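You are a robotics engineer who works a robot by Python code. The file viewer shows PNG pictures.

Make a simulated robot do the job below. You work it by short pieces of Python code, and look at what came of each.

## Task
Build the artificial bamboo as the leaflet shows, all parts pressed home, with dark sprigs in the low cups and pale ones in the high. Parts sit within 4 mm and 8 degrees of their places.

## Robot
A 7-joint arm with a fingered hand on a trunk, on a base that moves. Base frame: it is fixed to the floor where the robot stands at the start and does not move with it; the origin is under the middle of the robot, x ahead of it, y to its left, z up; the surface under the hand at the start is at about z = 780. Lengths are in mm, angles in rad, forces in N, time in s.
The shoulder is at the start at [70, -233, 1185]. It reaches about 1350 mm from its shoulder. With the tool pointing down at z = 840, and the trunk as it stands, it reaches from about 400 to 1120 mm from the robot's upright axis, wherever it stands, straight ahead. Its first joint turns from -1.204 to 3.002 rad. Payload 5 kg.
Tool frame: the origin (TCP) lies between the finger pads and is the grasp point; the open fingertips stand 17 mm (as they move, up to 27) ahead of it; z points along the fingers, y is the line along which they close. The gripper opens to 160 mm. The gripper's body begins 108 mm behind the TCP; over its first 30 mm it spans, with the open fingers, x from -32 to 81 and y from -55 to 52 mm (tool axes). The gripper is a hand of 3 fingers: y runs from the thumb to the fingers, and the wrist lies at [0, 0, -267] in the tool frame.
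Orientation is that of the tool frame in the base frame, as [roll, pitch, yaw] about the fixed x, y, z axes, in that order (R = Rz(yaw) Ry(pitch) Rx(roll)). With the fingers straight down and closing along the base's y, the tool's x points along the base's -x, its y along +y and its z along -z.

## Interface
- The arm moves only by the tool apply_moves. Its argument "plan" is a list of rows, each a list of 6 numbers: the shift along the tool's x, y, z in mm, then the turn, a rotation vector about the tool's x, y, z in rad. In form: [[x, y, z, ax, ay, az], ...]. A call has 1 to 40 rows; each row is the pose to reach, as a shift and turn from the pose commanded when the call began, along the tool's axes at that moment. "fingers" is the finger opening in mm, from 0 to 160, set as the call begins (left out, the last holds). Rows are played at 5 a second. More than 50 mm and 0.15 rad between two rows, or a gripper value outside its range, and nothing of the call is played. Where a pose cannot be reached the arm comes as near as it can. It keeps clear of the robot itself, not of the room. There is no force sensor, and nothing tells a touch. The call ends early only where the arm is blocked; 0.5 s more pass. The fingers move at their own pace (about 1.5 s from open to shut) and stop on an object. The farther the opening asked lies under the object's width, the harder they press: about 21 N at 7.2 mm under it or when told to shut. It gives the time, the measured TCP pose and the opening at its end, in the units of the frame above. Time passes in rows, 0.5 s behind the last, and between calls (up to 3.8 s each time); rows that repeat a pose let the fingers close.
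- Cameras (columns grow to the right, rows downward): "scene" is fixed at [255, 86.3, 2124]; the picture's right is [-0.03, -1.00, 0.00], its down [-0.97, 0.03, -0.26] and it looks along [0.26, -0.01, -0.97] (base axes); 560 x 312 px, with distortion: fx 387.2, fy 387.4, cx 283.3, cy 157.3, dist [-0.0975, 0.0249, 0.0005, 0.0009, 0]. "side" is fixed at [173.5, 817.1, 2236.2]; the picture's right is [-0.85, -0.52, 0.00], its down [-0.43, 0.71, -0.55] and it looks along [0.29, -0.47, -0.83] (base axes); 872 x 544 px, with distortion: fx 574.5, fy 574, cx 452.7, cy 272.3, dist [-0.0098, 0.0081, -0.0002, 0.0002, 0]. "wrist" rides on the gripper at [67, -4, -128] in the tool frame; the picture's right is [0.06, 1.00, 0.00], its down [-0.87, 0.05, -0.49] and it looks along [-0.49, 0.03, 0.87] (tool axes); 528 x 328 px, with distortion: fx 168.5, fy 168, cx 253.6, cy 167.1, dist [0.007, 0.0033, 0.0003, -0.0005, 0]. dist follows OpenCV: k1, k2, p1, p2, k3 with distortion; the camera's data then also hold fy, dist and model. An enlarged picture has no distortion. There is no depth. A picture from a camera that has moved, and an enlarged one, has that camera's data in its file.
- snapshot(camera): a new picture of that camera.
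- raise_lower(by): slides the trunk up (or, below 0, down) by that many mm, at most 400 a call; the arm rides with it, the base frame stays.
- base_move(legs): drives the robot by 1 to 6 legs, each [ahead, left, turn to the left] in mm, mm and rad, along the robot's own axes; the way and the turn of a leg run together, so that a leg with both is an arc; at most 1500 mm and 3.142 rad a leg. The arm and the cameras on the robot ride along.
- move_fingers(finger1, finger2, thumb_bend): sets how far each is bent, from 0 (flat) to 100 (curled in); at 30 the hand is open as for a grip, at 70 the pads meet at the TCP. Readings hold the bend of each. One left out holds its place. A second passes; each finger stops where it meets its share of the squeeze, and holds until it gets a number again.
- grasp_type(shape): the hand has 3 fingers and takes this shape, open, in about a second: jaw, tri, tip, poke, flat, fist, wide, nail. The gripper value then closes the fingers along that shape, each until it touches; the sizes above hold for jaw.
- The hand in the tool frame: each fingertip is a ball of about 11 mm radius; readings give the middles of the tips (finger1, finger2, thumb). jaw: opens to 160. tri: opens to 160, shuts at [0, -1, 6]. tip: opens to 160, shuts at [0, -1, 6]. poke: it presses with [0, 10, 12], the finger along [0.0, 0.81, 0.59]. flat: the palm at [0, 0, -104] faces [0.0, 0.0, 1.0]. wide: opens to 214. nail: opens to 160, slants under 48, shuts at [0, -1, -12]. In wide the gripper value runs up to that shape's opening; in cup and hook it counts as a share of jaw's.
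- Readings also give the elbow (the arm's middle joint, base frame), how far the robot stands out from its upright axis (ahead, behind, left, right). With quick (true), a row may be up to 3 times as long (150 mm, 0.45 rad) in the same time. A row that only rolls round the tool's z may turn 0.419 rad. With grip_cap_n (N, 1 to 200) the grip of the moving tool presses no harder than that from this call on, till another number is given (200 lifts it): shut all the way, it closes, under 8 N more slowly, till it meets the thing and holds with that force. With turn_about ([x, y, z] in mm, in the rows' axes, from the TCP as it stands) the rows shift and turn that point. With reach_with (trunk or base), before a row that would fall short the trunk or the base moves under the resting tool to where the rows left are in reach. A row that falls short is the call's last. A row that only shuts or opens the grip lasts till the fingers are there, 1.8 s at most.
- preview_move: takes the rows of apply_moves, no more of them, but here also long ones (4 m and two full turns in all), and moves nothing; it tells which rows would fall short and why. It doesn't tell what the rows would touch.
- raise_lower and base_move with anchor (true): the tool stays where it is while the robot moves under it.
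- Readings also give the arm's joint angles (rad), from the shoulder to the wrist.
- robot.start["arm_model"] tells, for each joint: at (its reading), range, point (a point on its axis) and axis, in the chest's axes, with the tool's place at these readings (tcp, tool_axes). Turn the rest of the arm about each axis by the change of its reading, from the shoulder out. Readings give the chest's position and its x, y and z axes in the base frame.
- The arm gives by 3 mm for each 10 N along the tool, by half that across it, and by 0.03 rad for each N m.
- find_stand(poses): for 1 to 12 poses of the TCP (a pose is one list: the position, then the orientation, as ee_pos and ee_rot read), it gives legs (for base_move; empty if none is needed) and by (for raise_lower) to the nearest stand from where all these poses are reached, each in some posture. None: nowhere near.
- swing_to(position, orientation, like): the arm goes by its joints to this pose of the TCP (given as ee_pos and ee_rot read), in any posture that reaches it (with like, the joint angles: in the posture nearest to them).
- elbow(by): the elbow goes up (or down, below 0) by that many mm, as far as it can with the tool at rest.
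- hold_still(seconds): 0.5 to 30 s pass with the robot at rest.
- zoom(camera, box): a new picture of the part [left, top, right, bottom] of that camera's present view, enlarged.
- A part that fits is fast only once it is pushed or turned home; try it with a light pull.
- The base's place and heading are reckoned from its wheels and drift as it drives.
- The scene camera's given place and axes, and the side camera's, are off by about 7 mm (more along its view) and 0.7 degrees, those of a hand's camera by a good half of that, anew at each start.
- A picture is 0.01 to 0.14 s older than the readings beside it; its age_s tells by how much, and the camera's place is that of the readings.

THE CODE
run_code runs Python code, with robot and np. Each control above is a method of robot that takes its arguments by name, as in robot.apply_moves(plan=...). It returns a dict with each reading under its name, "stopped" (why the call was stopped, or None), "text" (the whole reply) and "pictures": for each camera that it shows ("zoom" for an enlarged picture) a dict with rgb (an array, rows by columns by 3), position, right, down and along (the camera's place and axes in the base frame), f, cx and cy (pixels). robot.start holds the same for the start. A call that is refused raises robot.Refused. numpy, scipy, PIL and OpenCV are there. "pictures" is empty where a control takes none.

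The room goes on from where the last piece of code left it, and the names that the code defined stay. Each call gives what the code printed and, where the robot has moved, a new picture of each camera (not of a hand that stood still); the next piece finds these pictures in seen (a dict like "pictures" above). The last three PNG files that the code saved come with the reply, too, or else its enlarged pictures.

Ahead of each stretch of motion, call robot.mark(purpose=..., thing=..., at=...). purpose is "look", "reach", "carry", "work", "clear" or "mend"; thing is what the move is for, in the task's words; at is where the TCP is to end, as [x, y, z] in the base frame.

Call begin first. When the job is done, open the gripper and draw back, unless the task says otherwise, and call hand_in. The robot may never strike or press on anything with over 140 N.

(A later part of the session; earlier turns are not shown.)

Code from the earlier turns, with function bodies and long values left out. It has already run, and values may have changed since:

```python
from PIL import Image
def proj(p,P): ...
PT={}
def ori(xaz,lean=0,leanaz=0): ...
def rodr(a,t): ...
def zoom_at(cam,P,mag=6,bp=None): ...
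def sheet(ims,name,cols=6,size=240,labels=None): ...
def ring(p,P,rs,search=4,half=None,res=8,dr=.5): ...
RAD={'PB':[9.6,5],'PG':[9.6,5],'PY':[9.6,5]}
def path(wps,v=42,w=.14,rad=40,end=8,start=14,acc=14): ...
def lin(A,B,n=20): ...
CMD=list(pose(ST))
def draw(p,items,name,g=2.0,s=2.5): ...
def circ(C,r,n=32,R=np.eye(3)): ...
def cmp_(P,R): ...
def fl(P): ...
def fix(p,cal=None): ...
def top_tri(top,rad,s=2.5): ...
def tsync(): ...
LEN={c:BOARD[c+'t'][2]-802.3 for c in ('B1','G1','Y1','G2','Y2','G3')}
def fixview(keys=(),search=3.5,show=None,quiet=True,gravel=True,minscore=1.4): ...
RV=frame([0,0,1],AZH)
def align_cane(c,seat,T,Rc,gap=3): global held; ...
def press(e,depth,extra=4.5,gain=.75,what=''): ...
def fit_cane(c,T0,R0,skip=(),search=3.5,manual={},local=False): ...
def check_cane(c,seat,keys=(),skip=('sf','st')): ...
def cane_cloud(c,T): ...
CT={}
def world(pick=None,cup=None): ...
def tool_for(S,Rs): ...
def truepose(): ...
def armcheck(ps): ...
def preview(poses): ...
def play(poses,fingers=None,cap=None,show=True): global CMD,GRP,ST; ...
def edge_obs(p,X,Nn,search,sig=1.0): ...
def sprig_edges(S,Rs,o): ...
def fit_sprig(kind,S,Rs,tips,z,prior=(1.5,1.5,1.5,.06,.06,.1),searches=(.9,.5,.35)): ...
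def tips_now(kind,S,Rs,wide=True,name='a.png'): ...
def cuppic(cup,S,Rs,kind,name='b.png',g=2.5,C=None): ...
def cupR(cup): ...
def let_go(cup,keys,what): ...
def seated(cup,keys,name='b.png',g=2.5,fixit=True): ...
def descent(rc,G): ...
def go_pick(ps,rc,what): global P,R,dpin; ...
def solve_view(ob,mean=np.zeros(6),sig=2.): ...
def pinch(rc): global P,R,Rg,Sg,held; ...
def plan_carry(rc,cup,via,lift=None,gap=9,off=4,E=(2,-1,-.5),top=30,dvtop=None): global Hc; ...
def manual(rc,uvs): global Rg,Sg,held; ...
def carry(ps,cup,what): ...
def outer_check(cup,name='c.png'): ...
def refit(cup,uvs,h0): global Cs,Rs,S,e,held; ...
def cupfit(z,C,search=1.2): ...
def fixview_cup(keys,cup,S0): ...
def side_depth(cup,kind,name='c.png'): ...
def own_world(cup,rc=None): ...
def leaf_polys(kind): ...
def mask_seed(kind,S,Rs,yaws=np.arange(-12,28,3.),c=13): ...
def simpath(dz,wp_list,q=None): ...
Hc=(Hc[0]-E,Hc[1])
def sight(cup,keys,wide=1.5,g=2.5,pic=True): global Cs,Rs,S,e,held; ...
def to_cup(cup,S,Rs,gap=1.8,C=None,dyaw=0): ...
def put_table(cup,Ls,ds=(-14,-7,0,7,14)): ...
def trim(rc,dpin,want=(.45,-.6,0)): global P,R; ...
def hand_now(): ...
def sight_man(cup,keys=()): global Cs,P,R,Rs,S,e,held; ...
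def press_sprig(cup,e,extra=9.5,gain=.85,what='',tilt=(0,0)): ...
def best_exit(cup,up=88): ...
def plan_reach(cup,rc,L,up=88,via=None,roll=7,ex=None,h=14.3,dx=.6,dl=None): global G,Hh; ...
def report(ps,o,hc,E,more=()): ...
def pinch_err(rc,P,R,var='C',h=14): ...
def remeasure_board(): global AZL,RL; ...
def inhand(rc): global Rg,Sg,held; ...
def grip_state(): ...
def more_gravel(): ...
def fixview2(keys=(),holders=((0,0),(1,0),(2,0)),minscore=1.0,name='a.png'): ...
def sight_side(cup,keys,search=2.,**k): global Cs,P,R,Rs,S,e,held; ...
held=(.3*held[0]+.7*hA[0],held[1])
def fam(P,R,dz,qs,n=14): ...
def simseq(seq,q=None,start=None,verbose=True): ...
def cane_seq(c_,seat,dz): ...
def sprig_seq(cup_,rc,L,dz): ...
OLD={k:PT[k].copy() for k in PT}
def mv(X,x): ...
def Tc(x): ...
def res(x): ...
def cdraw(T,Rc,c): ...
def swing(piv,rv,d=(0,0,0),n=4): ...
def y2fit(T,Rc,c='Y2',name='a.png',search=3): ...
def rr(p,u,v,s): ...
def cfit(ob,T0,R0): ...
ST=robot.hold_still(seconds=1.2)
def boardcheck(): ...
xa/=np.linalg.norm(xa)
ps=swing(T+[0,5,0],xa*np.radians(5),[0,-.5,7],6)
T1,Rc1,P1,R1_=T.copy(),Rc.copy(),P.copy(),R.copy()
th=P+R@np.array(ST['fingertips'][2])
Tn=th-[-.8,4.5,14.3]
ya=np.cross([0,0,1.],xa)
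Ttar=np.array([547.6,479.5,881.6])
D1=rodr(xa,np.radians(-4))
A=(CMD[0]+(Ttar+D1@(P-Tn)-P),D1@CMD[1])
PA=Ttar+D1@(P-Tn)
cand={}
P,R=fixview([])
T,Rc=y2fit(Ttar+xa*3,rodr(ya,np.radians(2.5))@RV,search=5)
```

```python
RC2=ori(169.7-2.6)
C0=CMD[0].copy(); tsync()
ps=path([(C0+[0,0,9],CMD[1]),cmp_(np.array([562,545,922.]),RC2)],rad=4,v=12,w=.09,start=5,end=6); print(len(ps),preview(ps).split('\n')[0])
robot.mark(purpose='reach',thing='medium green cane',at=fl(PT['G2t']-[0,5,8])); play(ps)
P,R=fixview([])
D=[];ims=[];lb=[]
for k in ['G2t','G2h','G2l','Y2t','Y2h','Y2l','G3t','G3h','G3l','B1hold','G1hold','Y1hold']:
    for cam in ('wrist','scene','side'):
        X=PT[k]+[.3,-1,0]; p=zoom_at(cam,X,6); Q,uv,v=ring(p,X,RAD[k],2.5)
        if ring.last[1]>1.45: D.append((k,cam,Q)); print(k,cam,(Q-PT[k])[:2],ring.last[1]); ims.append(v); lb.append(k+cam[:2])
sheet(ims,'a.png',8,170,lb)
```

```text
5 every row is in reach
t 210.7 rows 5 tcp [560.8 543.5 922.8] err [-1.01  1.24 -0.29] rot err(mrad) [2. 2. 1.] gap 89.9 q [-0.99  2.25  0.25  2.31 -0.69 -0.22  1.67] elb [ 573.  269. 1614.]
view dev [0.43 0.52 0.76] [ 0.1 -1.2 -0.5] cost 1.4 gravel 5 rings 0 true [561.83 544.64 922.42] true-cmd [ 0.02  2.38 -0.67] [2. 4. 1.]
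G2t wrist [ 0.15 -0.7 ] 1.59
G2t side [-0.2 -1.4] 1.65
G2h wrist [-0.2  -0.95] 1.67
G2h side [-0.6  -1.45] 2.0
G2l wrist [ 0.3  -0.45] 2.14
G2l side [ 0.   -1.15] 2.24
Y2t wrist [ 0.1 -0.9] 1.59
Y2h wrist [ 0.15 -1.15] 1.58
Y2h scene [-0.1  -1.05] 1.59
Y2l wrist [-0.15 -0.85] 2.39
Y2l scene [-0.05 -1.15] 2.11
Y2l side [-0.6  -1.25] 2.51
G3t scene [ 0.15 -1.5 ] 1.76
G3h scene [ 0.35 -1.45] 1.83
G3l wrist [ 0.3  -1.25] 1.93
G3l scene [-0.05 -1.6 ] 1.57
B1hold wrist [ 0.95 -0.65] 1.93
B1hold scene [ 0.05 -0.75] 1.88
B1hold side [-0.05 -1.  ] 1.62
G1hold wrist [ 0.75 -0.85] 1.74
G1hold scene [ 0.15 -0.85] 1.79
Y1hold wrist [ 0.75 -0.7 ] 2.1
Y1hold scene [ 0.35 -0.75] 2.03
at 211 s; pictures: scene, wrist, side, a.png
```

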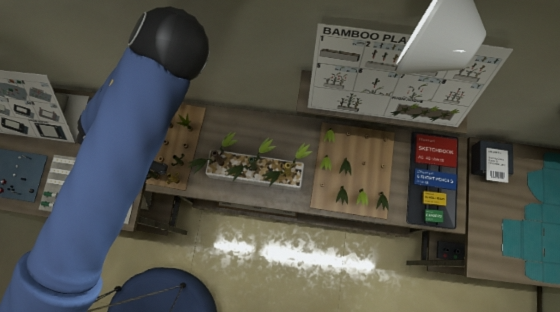

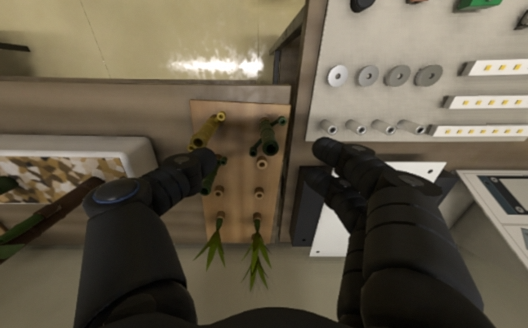

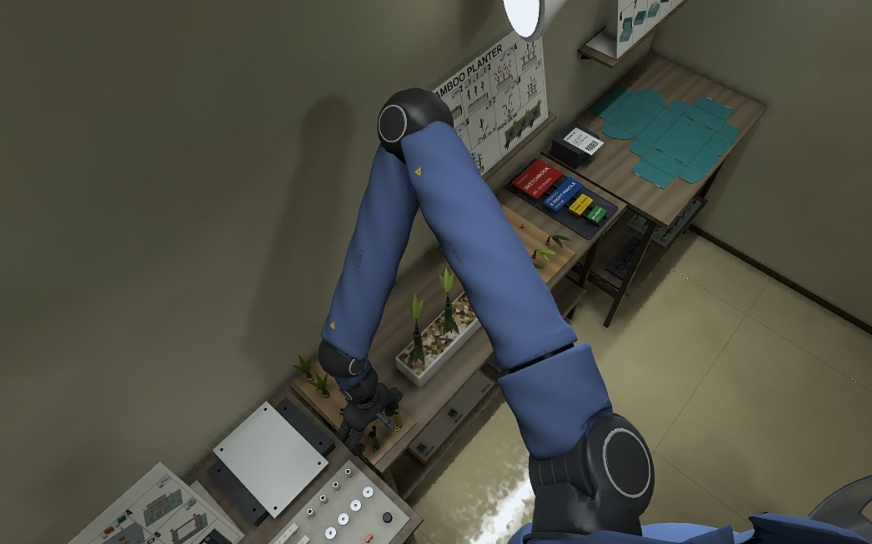

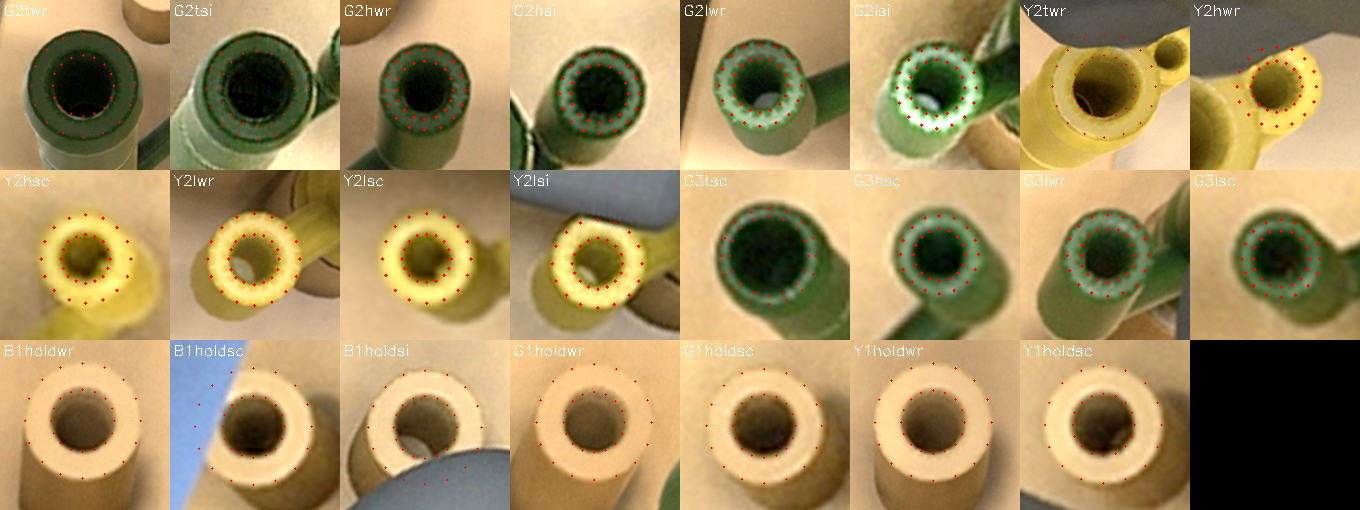

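```python
sh={}
for k,cam,Q in D: sh.setdefault(k,[]).append(Q-PT[k])
for k in sh: PT[k]=PT[k]+np.mean(sh[k],0)
for k in OLD:
    if isinstance(k,str) and (k[:2] in ('cA','cB','cC')): PT[k]=PT[k]+[.3,-.6,0]
for c_ in ('G2','Y2','G3'): d=PT[c_+'h']-PT[c_+'l']; print(c_,PT[c_+'t'],np.degrees(np.arctan2(d[1],d[0])).round(1))
c='G2'; tsync(); RC=RC2
G=PT[c+'t']+[0,0,-8]-RC@[-1.7,5.5,0]; t=cmp_(G,RC)
ps=[(np.r_[CMD[0][:2]+(t[0]-CMD[0])[:2]*a,CMD[0][2]+(t[0]-CMD[0])[2]*b],t[1]) for a,b in ((.35,.06),(.8,.17),(1,.32),(1,.5),(1,.7),(1,.88),(1,1))]
t_=preview(ps); print(t_,armcheck(ps)); assert t_.startswith('every row')
play(ps,fingers=44)
P,R=fixview(['G2t','Y2t','G3t','G2l','Y2h','Y2l','G3h','G3l','B1hold','G1hold'],show='b.png',quiet=True); print('top in tool',R.T@(PT[c+'t']-P),ST['fingertips'],ST['shape'])
```

```text
G2 [564.35 556.43 888.99] -58.5
Y2 [547.96 482.15 881.06] -57.3
G3 [612.63 467.11 878.77] -57.3
every row is in reach
fingertips at the last pose, as now bent (base frame): [[558.0, 607.0, 874.0], [588.0, 600.0, 874.0], [550.0, 502.0, 879.0]] ('arm clearance', 153, 6, 'q end', array([-1.11,  2.28,  0.28,  2.25, -0.64, -0.26,  1.65]), 'marg', 0.05)
t 212.6 rows 7 tcp [560.7 551.4 881.1] err [-0.75  2.32 -0.56] rot err(mrad) [ 0. -4. -0.] gap 43.9 q [-1.1   2.29  0.28  2.27 -0.64 -0.28  1.67] elb [ 595.  292. 1581.]
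view dev [-0.37 -0.06  0.09] [ 0.7 -0.2 -1.3] cost 2.1 gravel 3 rings 6 true [561.49 550.4  879.23] true-cmd [ 0.04  1.32 -2.43] [-2.  0.  1.]
top in tool [-1.48  6.5  -9.77] [[14.4, 32.9, 7.0], [-15.2, 33.5, 6.6], [-0.1, -34.5, 4.9]] jaw
at 213 s; pictures: scene, wrist, side, b.png
```

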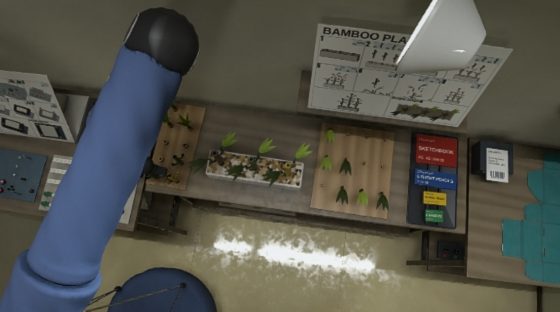

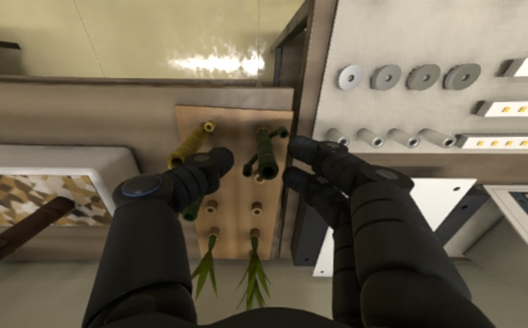

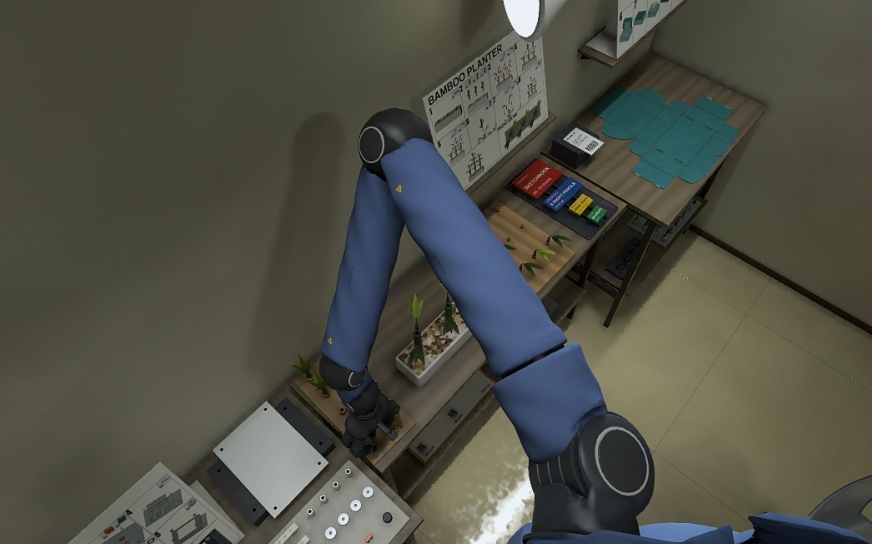

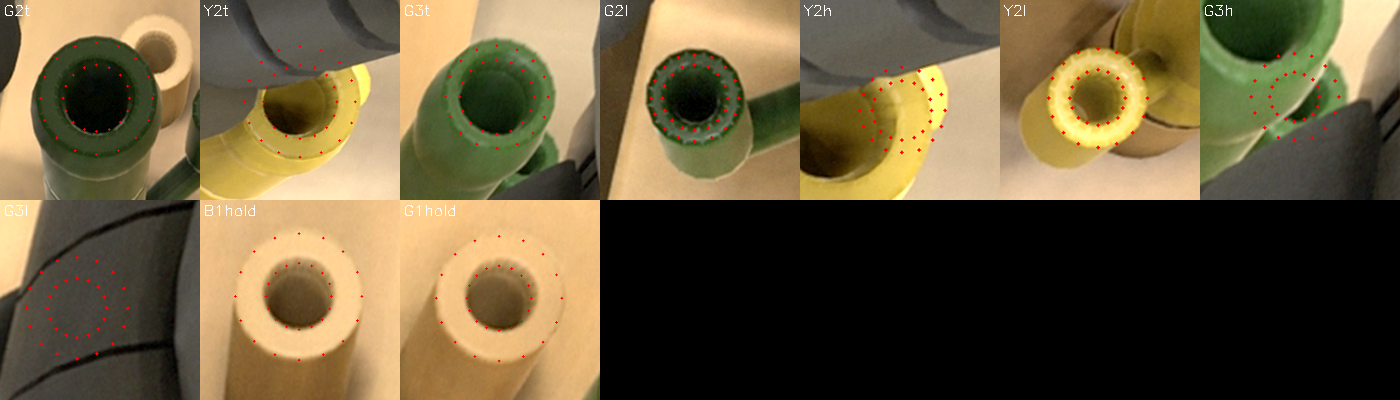

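```python
def grip_cane2(c,want,gain=.8):
    P,R=truepose(); e=R.T@(PT[c+'t']-P)-np.array(want)
    t=(CMD[0]+gain*R@e,CMD[1]); play([t]*7,fingers=0); print(ST['fingertips'])
grip_cane2('G2',[-1.7,5.8,-8.3])
P,R=fixview(['G3t','Y2l','B1hold','G1hold'])
X,vs=top_tri(PT['G2t'],RAD['G2t']); p=zoom_at('wrist',PT['G2t'],6); Q,uv,v=ring(p,PT['G2t'],RAD['G2t'],3.5); topT=R.T@(Q-P); print('top moved',Q-PT['G2t'],'in tool',topT)
Q2,uv,v2=ring(zoom_at('wrist',PT['G2l'],6),PT['G2l'],RAD['G2l'],3); print('low cup moved',Q2-PT['G2l'],ring.last)
draw(zoom_at('wrist',PT['G2t']-[0,0,15],3.5),[],'a.png',2.5,2.2);
```

```text
t 214.5 rows 7 tcp [560.8 550.9 881.1] err [-0.6   1.24 -1.74] rot err(mrad) [ 0. -4. -0.] gap 3.7 q [-1.1   2.29  0.28  2.27 -0.65 -0.28  1.67] elb [ 597.  291. 1582.]
[[14.9, 9.5, 4.8], [-15.0, 11.7, 5.7], [0.9, -11.6, 3.9]]
view dev [ 0.19 -0.26  0.8 ] [ 0.7 -1.6 -0.5] cost 1.0 gravel 3 rings 3 true [562.05 551.33 880.9 ] true-cmd [ 0.65  1.67 -1.94] [-2.  1.  1.]
top [563.14 556.14 892.07] 0.23 (array([7.7, 4.5]), np.float64(1.53)) (array([7.6, 5.5]), np.float64(1.21))
top moved [ 0.55 -0.15  0.  ] in tool [-1.71  5.44 -8.1 ]
low cup moved [3.35 1.85 0.  ] (array([4.2, 2.4]), np.float64(1.0))
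at 214 s; pictures: scene, wrist, side, a.png
```

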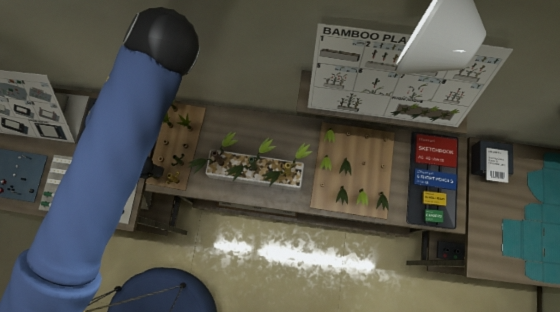

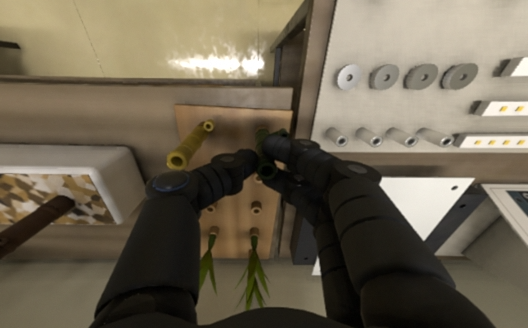

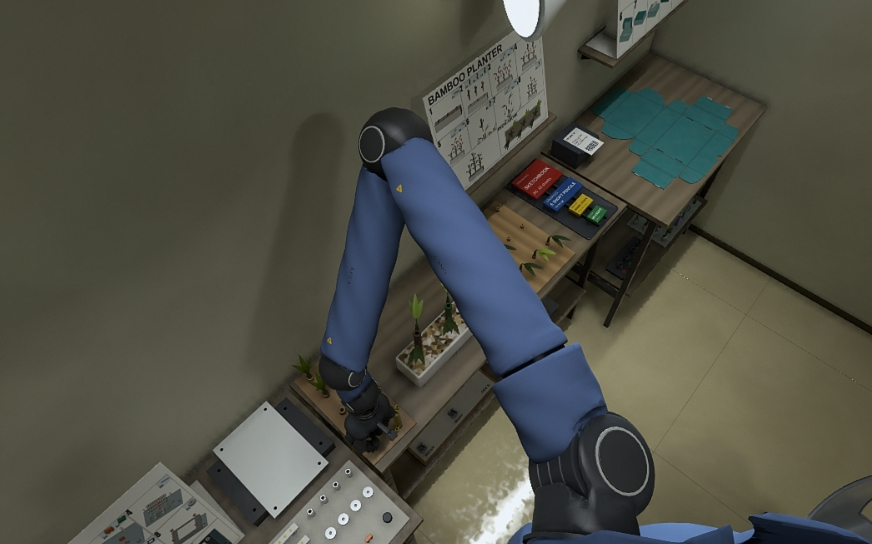

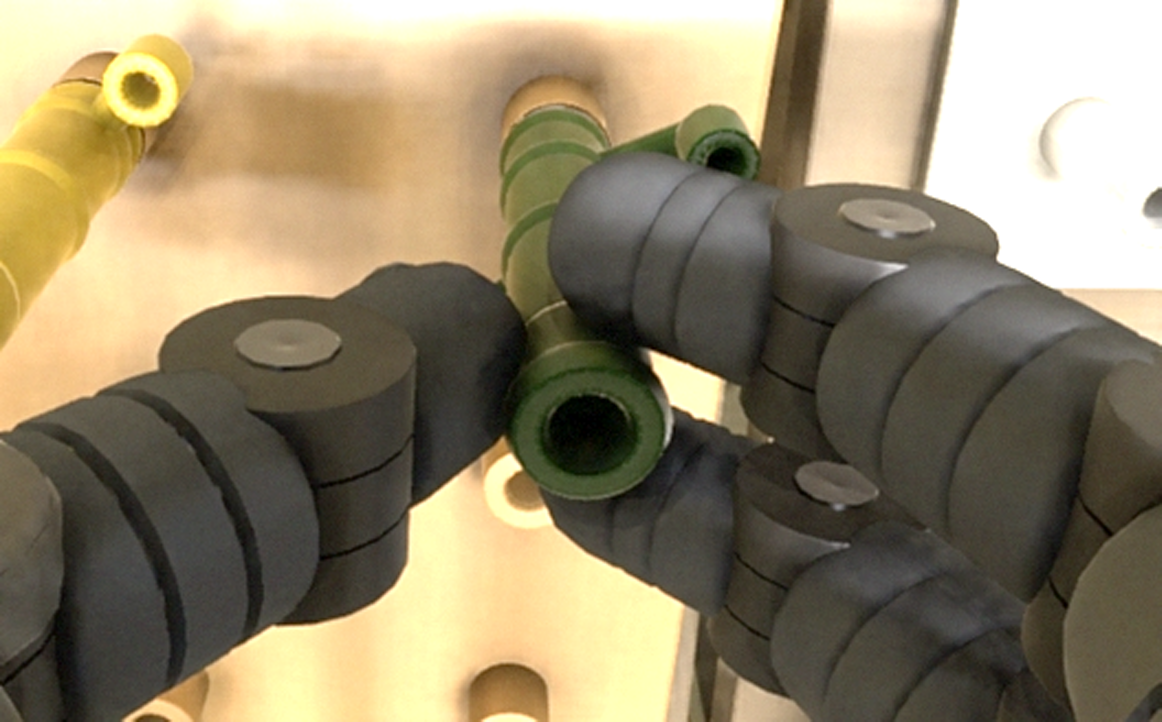

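```python
robot.mark(purpose='carry',thing='medium green cane',at=fl(CT['G1']+[0,0,LEN['G2']-8]))
C0=CMD[0].copy(); play([(C0+[0,0,z],CMD[1]) for z in (2,5,8)],cap=11); print(ST['fingertips'],ST['bend'])
P,R=fixview(['G3t','Y2l','B1hold','G1hold'])
X=P+R@topT; Q,uv,v=ring(zoom_at('wrist',X,6),X,RAD['G2t'],3.5); print('top in tool',R.T@(Q-P),ring.last)
draw(zoom_at('wrist',X-[0,0,15],3.5),[],'a.png',2.5,2.2);
```

```text
t 215.6 rows 3 tcp [559.7 551.2 890.9] err [-1.7   1.54  0.06] rot err(mrad) [ 0. -4.  2.] gap 2.6 q [-1.08  2.29  0.28  2.28 -0.66 -0.27  1.68] elb [ 594.  291. 1588.]
[[15.2, 11.2, 5.4], [-15.0, 11.7, 5.7], [0.9, -11.6, 3.9]] [70.0, 69.0, 69.0]
view dev [0.42 0.23 0.26] [ 3.3 -1.  -0.8] cost 6.6 gravel 5 rings 2 true [560.74 551.87 889.65] true-cmd [-0.66  2.2  -1.18] [-2.  1.  1.]
top in tool [-1.34  5.46 -8.1 ] (array([7.7, 4.5]), np.float64(1.5))
at 216 s; pictures: scene, wrist, side, a.png
```

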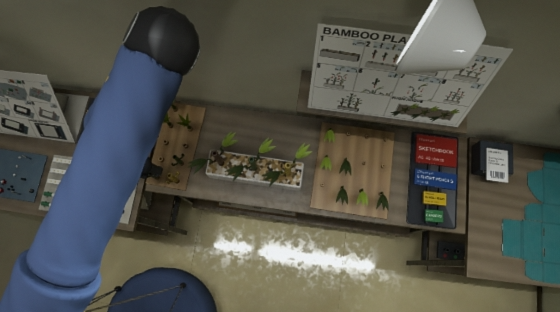

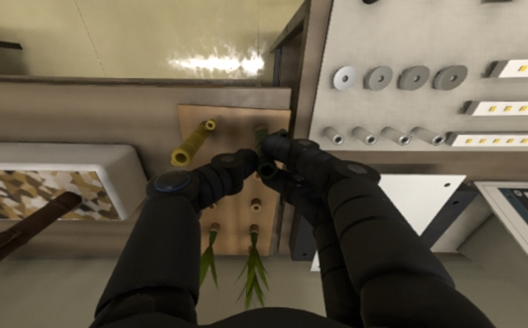

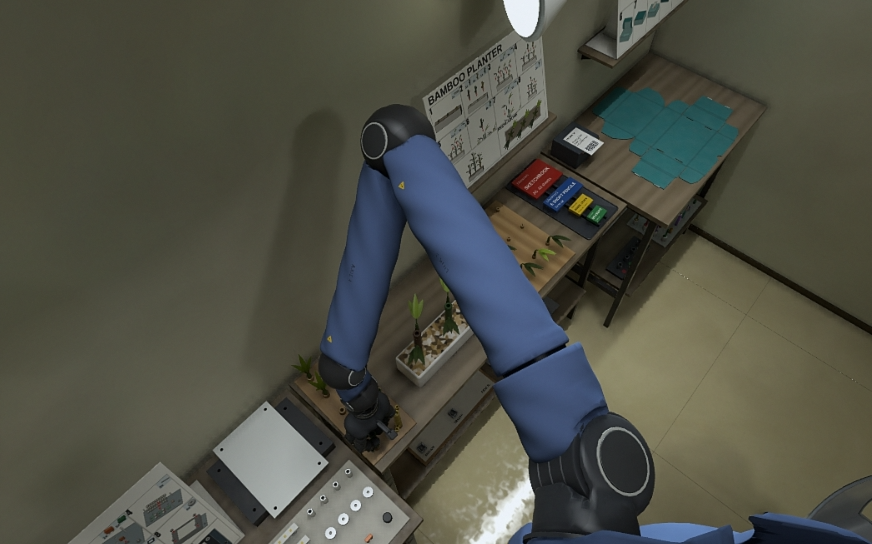

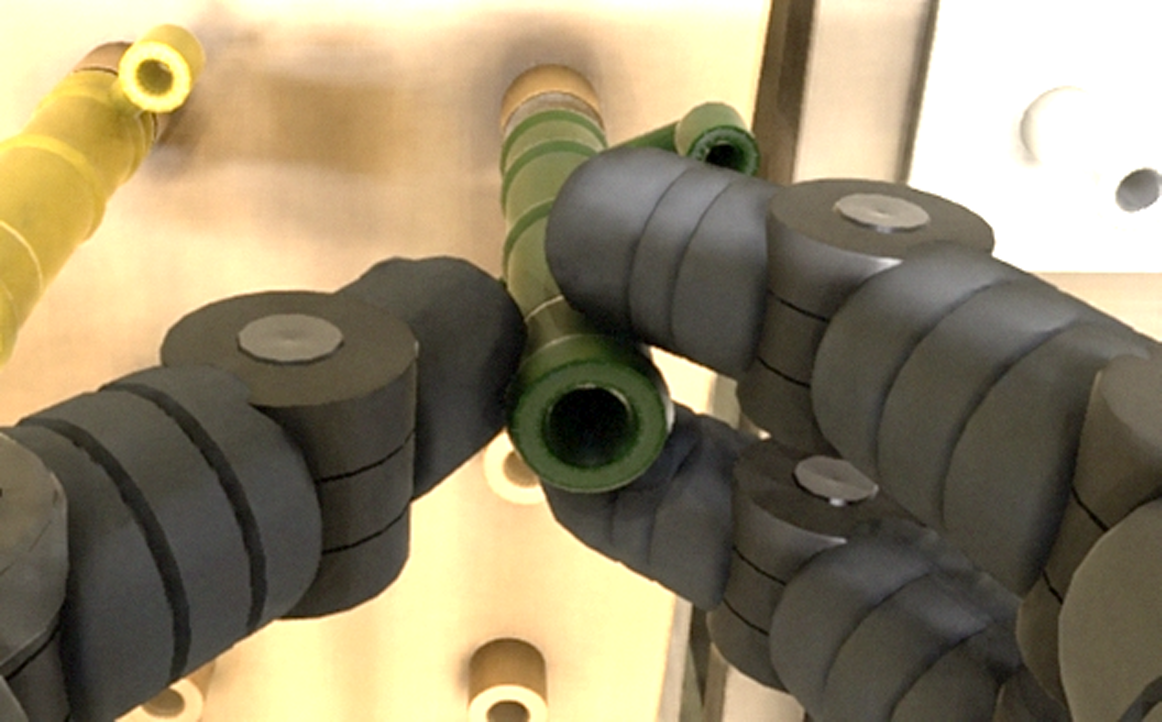

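```python
def with_cane(hc,c):
    Q,r=cane_cloud(c,np.zeros(3)); Q=np.vstack([Q@RV,[[0,0,-LEN[c]-z] for z in (3,8)]]); r=np.r_[r,4.5,4.5]
    return np.vstack([hc[0],held[0]+Q@held[1].T]),np.concatenate([hc[1],r]),np.concatenate([hc[2],['cane']*len(r)])
def plan_cane(c,seat,via,zc,lift=11,E=(.5,1,-.8),rads=None):
    global Hc
    E=np.array(E,float); H,RB=tool_for(seat+[0,0,LEN[c]+12+lift],RV); Hc=(H-E,RB); C0,R0=CMD[0].copy(),CMD[1].copy()
    W=[(C0+[0,0,20],R0),(np.r_[C0[:2],zc-30],R0)]+[(np.array(v,float),RB) for v in via]+[(np.r_[Hc[0][:2],max(zc,H[2]+18)],RB),Hc]
    ps=path(W,rad=rads or [1,60]+[60]*len(via)+[22],v=44,start=8,end=6,acc=12)
    o={k:v for k,v in world().items() if isinstance(k,str)}; report(ps,o,with_cane(hand_now(),c),E); return ps
Rcane=rodr([0,0,1],np.radians(-2.3))@RV
held=(np.array([-1.4,5.5,-8.1]),R.T@Rcane)
ps=plan_cane('G2',CT['G1'],[(535,400,1100),(535,270,1100)],1095)
```

```text
17 rows [('B1l', (5.1, 'cane', 8)), ('G1', (8.3, 'cane', 16)), ('board', (14.9, 'cane', 0)), ('G1h', (20.7, 'cane', 16)), ('G1l', (28.6, 'cane', 11)), ('B1', (51.4, 'cane', 11))]
('arm clearance', 127, 16, 'q end', array([ 0.25,  2.11, -0.88,  2.12, -0.82,  0.16,  0.87]), 'marg', 0.08)
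every row is in reach
at 216 s; pictures: scene, wrist, side
```

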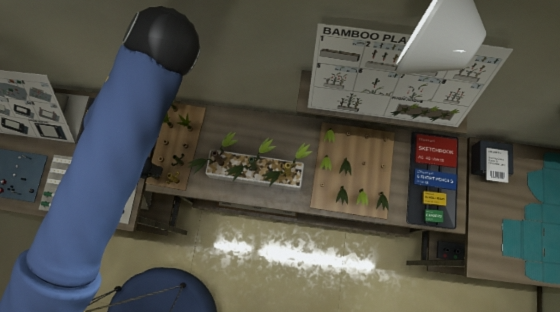

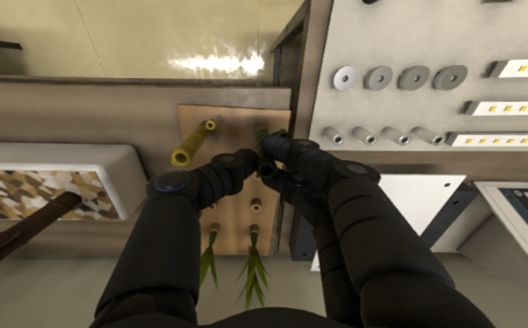

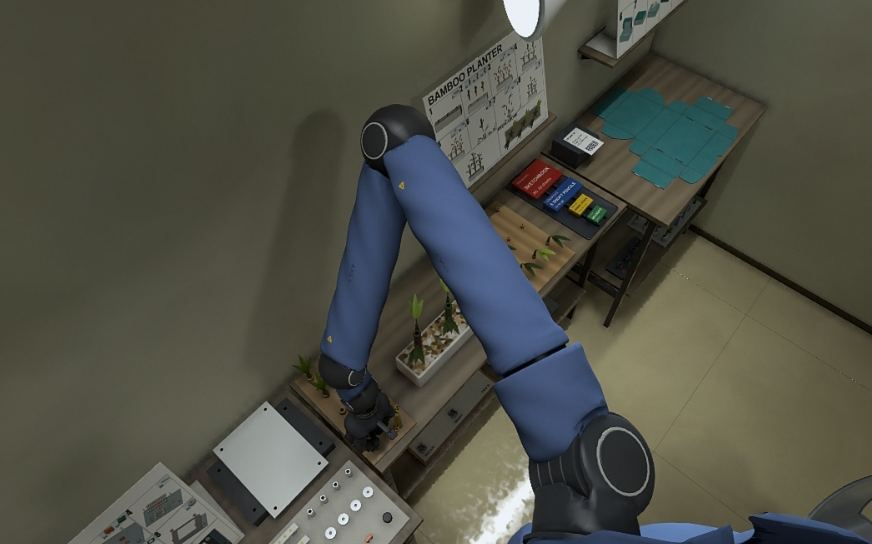

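```python
ps=plan_cane('G2',CT['G1'],[(545,450,1122),(540,290,1122)],1105)
assert preview(ps).startswith('every row')
play(ps); print(ST['fingertips'])
P,R=fixview(['G1h','B1t','Y1t'],quiet=False)
T,Rc=fit_cane('G2',P+R@held[0],R@held[1])
```

```text
18 rows [('G1', (8.3, 'cane', 17)), ('board', (14.8, 'cane', 0)), ('G1h', (20.7, 'cane', 17)), ('B1l', (28.9, 'cane', 9)), ('G1l', (35.3, 'cane', 17)), ('B1h', (53.3, 'cane', 13))]
('arm clearance', 127, 17, 'q end', array([ 0.28,  2.09, -0.89,  2.12, -0.85,  0.16,  0.86]), 'marg', 0.07)
every row is in reach
t 219.8 rows 18 tcp [ 565.9  192.9 1065. ] err [-1.09  1.05 -0.78] rot err(mrad) [-2.  1.  4.] gap 3.2 q [ 0.15  2.16 -0.85  2.15 -0.73  0.17  0.9 ] elb [ 271.   99. 1732.]
[[15.8, 9.6, 4.7], [-15.0, 11.7, 5.7], [0.9, -11.6, 3.9]]
G1h [-0.05  0.7   0.  ] (array([4.3, 3.4]), np.float64(1.1))
B1t [-0.1   0.75  0.  ] (array([9. , 4.7]), np.float64(1.66))
Y1t [-0.15  0.05  0.  ] (array([9.5, 5. ]), np.float64(2.11))
view dev [-0.14  1.17  1.2 ] [-0.1 -0.4 -1.3] cost 22.0 gravel 10 rings 2 true [ 566.12  192.6  1064.55] true-cmd [-0.87  0.75 -1.22] [-2.  3.  4.]
resid {'wt': 0.2, 'wl': 0.07, 'wf': 0.07, 'st': 0.03, 'sl': 0.32, 'sf': 0.13} top [ 568.82  198.15 1073.7 ] foot [566.74 195.35 990.38] tilt [1.43 1.93] yaw -64.6
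at 220 s; pictures: scene, wrist, side, a.png
```

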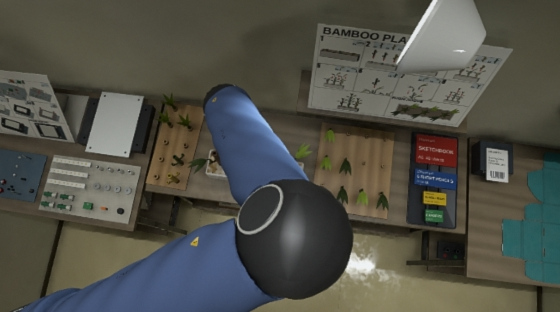

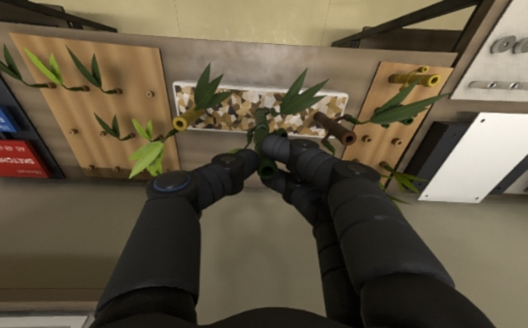

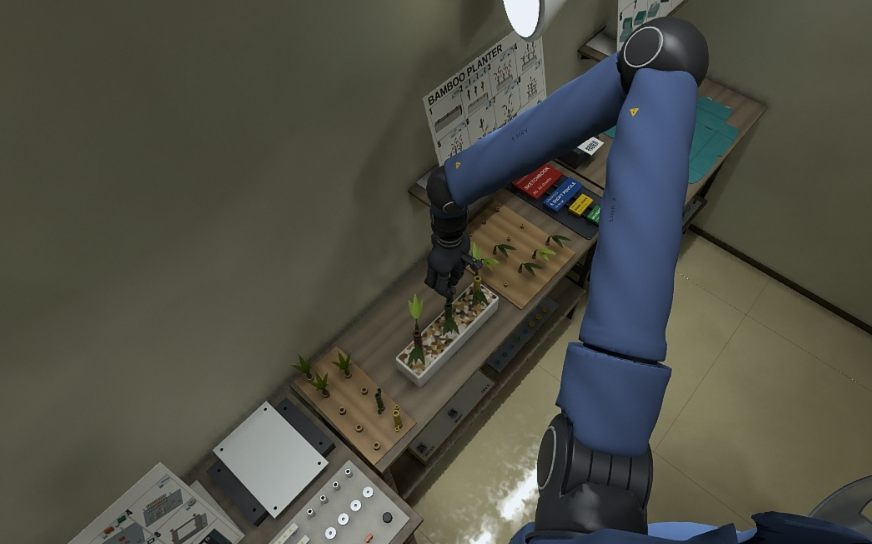

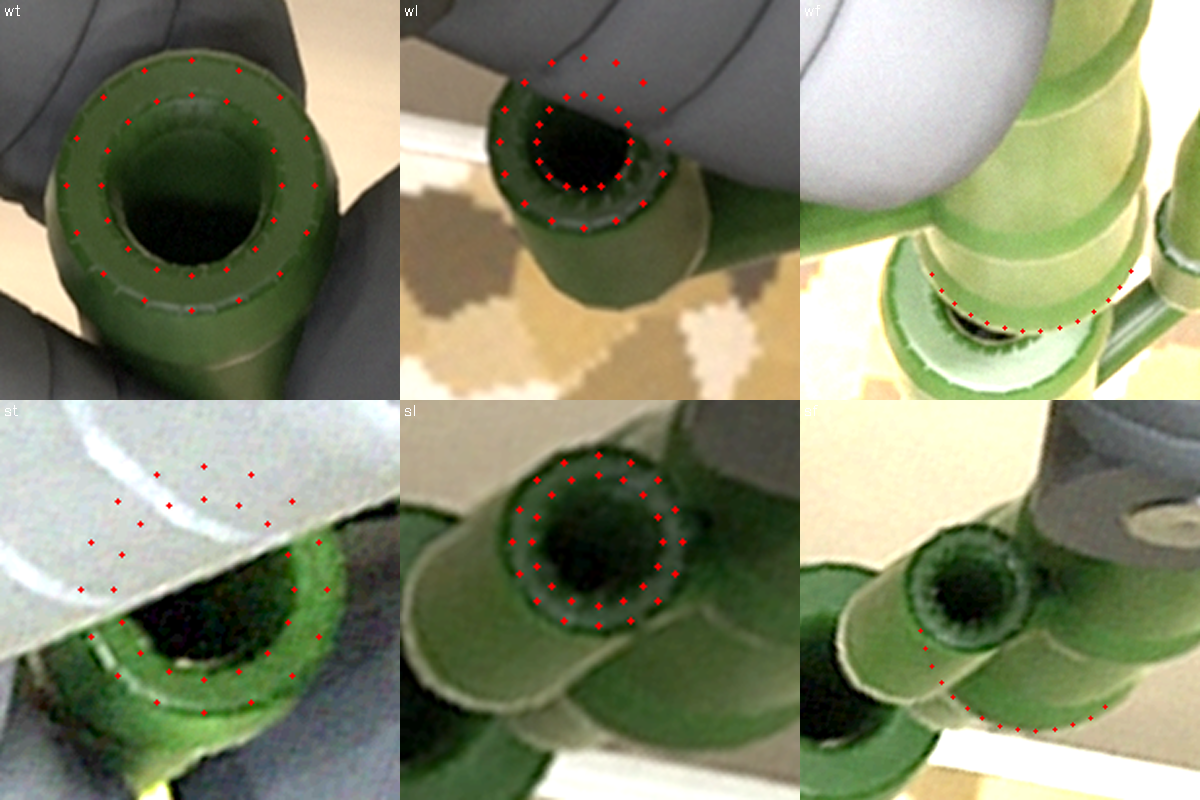

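```python
align_cane('G2',CT['G1'],T,Rc,gap=1.5); print(ST['fingertips'])
T,Rc,e=check_cane('G2',CT['G1'],['B1t','Y1t'],skip=())
print([ (k,round(float(np.linalg.norm(proj(fix(p),X)[0]-uv)/p['f']*((X-fix(p)['position'])@fix(p)['along'])),2)) for k,p,uv,X,s in fixview.ob])
X=CT['G1']; it=cdraw(T,Rc,'G2')+[(circ(X,9.2),(0,255,255)),(circ(X,5),(0,255,255))]
a=draw(zoom_at('wrist',X+[0,0,10],10),it,None,2.5,2)[:,130:930]; b=draw(zoom_at('side',X+[0,0,10],24),it,None,3,1.2)[:,150:900]; h=min(len(a),len(b)); Image.fromarray(np.hstack([a[:h],b[:h]])).save('b.png')
```

```text
t 221.1 rows 4 tcp [ 567.1  193.3 1056.9] err [-2.    1.59 -0.5 ] rot err(mrad) [ 0. -3. -1.] gap 3.2 q [ 0.17  2.16 -0.89  2.14 -0.68  0.18  0.73] elb [ 268.   96. 1730.]
[[15.8, 9.6, 4.7], [-15.0, 11.7, 5.7], [0.9, -11.6, 3.9]]
view dev [-1.19  0.3   0.13] [-0.9 -1.6  1.4] cost 5.8 gravel 8 rings 2 true [ 568.23  192.22 1056.31] true-cmd [-0.88  0.51 -1.1 ] [-3. -1. -1.]
resid {'wt': 0.58, 'wl': 0.06, 'wf': 0.45, 'st': 1.2, 'sl': 1.14, 'sf': 0.22} top [ 568.67  197.84 1066.06] foot [569.9  197.45 982.68] tilt [-0.85  0.26] yaw -57.1
peg tip - seat [ 0.28 -0.64  4.  ]
[('g-140_-22', 0.07), ('g-85_22', 0.06), ('g-57_22', 0.05), ('g-30_-22', 0.01), ('g-30_22', 0.08), ('g30_-22', 0.05), ('g85_22', 0.11), ('g140_-22', 0.05), ('B1t', 0.49), ('Y1t', 0.08)]
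at 221 s; pictures: scene, wrist, side, a.png, b.png
```

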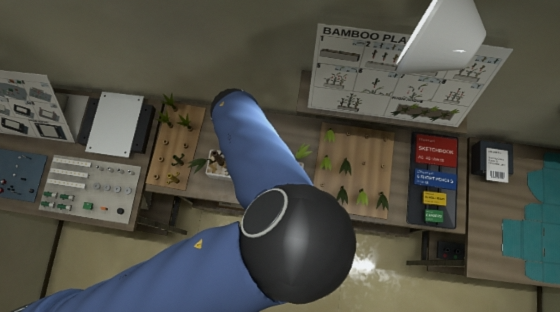

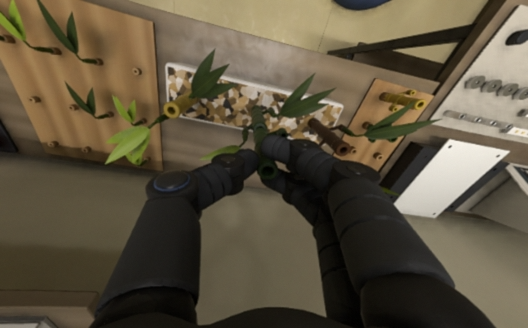

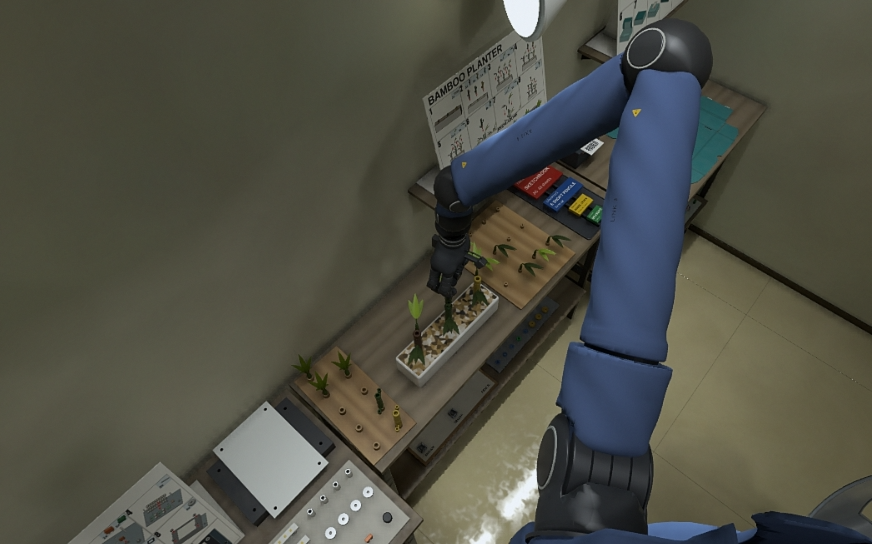

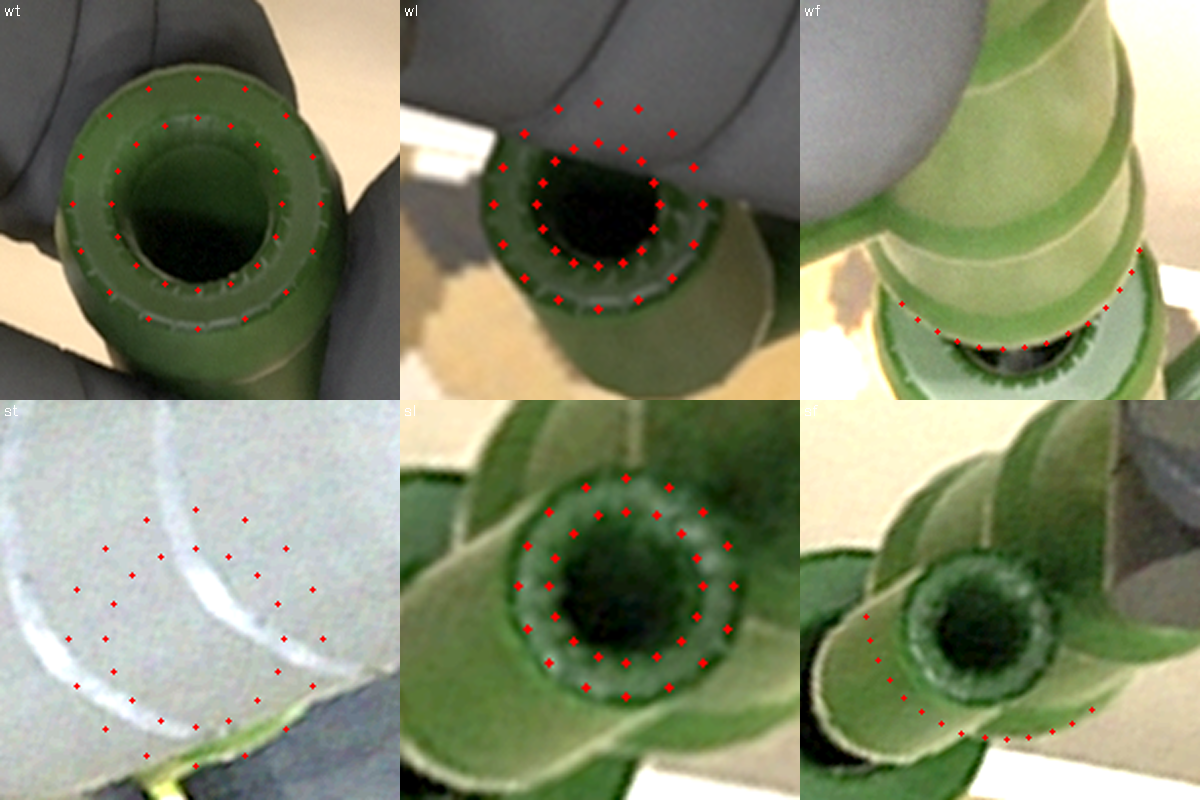

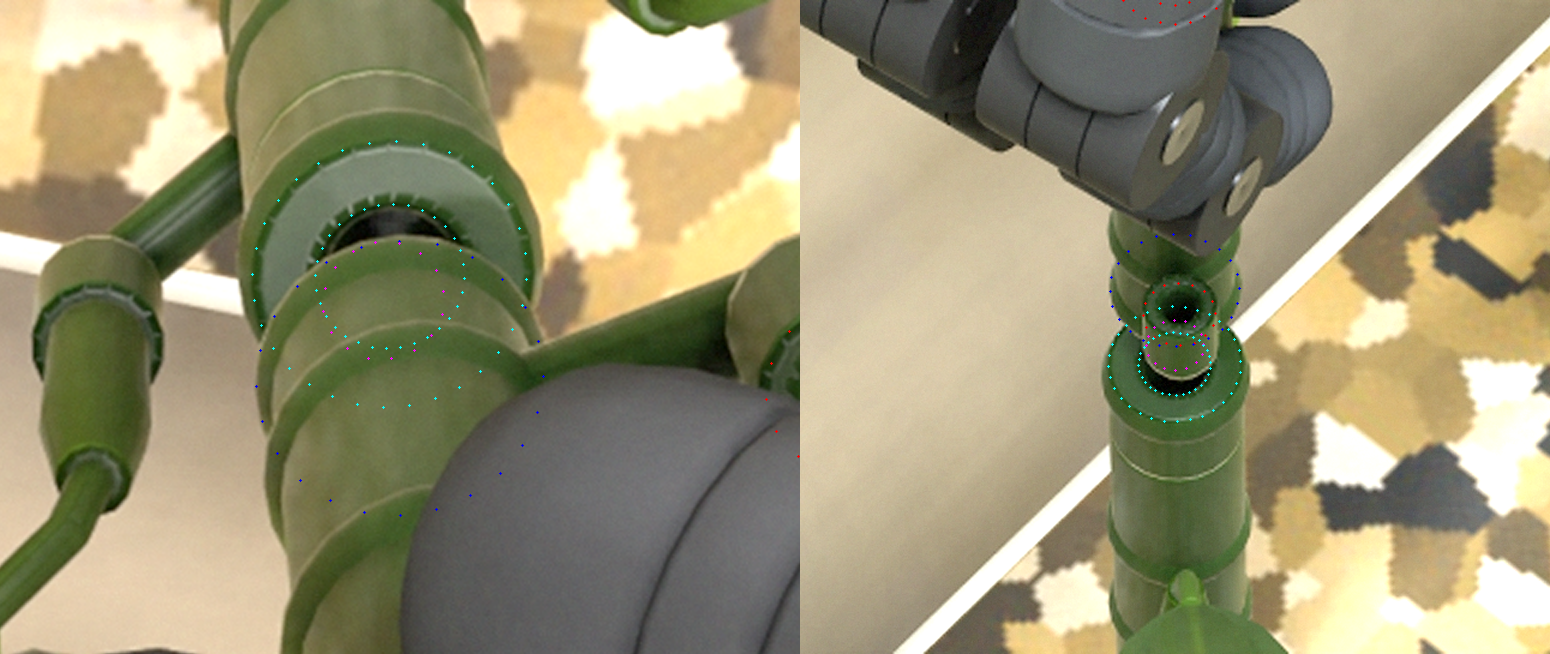

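```python
T,Rc,e=check_cane('G2',CT['G1'],['B1t','Y1t'],skip=('st',))
assert np.hypot(*e[:2])<1.2
press(e,e[2]+12,extra=5.5,what='medium green cane'); print(ST['fingertips'])
P,R=fixview(['B1t','Y1t']); print('top if not slipped',P+R@held[0]-CT['G2'])
T,Rc=fit_cane('G2',CT['G2'],RV,skip=('st','sf'),search=2,local=True); print('top',T-CT['G2'])
X=CT['G1']; it=cdraw(T,Rc,'G2')+[(circ(X,9.2),(0,255,255))]
a=draw(zoom_at('wrist',X+[0,0,10],10),it,None,2.5,2)[:,130:930]; b=draw(zoom_at('side',X+[0,0,10],24),it,None,3,1.2)[:,150:900]; h=min(len(a),len(b)); Image.fromarray(np.hstack([a[:h],b[:h]])).save('b.png')
```

```text
view dev [-1.22  0.31  0.13] [-0.9 -1.5  1.4] cost 5.6 gravel 8 rings 2 true [ 568.23  192.2  1056.31] true-cmd [-0.88  0.49 -1.09] [-3. -1. -1.]
resid {'wt': 0.12, 'wl': 0.15, 'wf': 0.41, 'sl': 0.89, 'sf': 0.24} top [ 569.42  197.8  1066.12] foot [569.84 197.49 982.73] tilt [-0.29  0.21] yaw -56.3
peg tip - seat [ 0.06 -0.59  4.05]
t 222.7 rows 7 tcp [ 567.5  193.3 1039.7] err [-1.56  1.15  3.85] rot err(mrad) [ 0. -1. -1.] gap 3.9 q [ 0.15  2.13 -0.89  2.12 -0.67  0.15  0.72] elb [ 276.   86. 1715.]
[[15.8, 9.6, 4.7], [-15.0, 11.7, 5.7], [0.4, -11.6, 3.6]]
view dev [-0.73  0.12  0.74] [-1.6 -0.5  0.3] cost 6.3 gravel 8 rings 2 true [ 568.95  192.38 1039.06] true-cmd [-0.11  0.23  3.21] [-3.  0.  1.]
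top if not slipped [ 0.71 -0.08 -1.62]
resid {'wt': 0.1, 'wl': 0.11, 'wf': 0.1, 'sl': 0.17} top [ 569.81  198.   1050.33] foot [569.12 197.92 966.94] tilt [0.47 0.06] yaw -57.1
top [-0.05 -0.02  0.26]
at 223 s; pictures: scene, wrist, side, a.png, b.png
```

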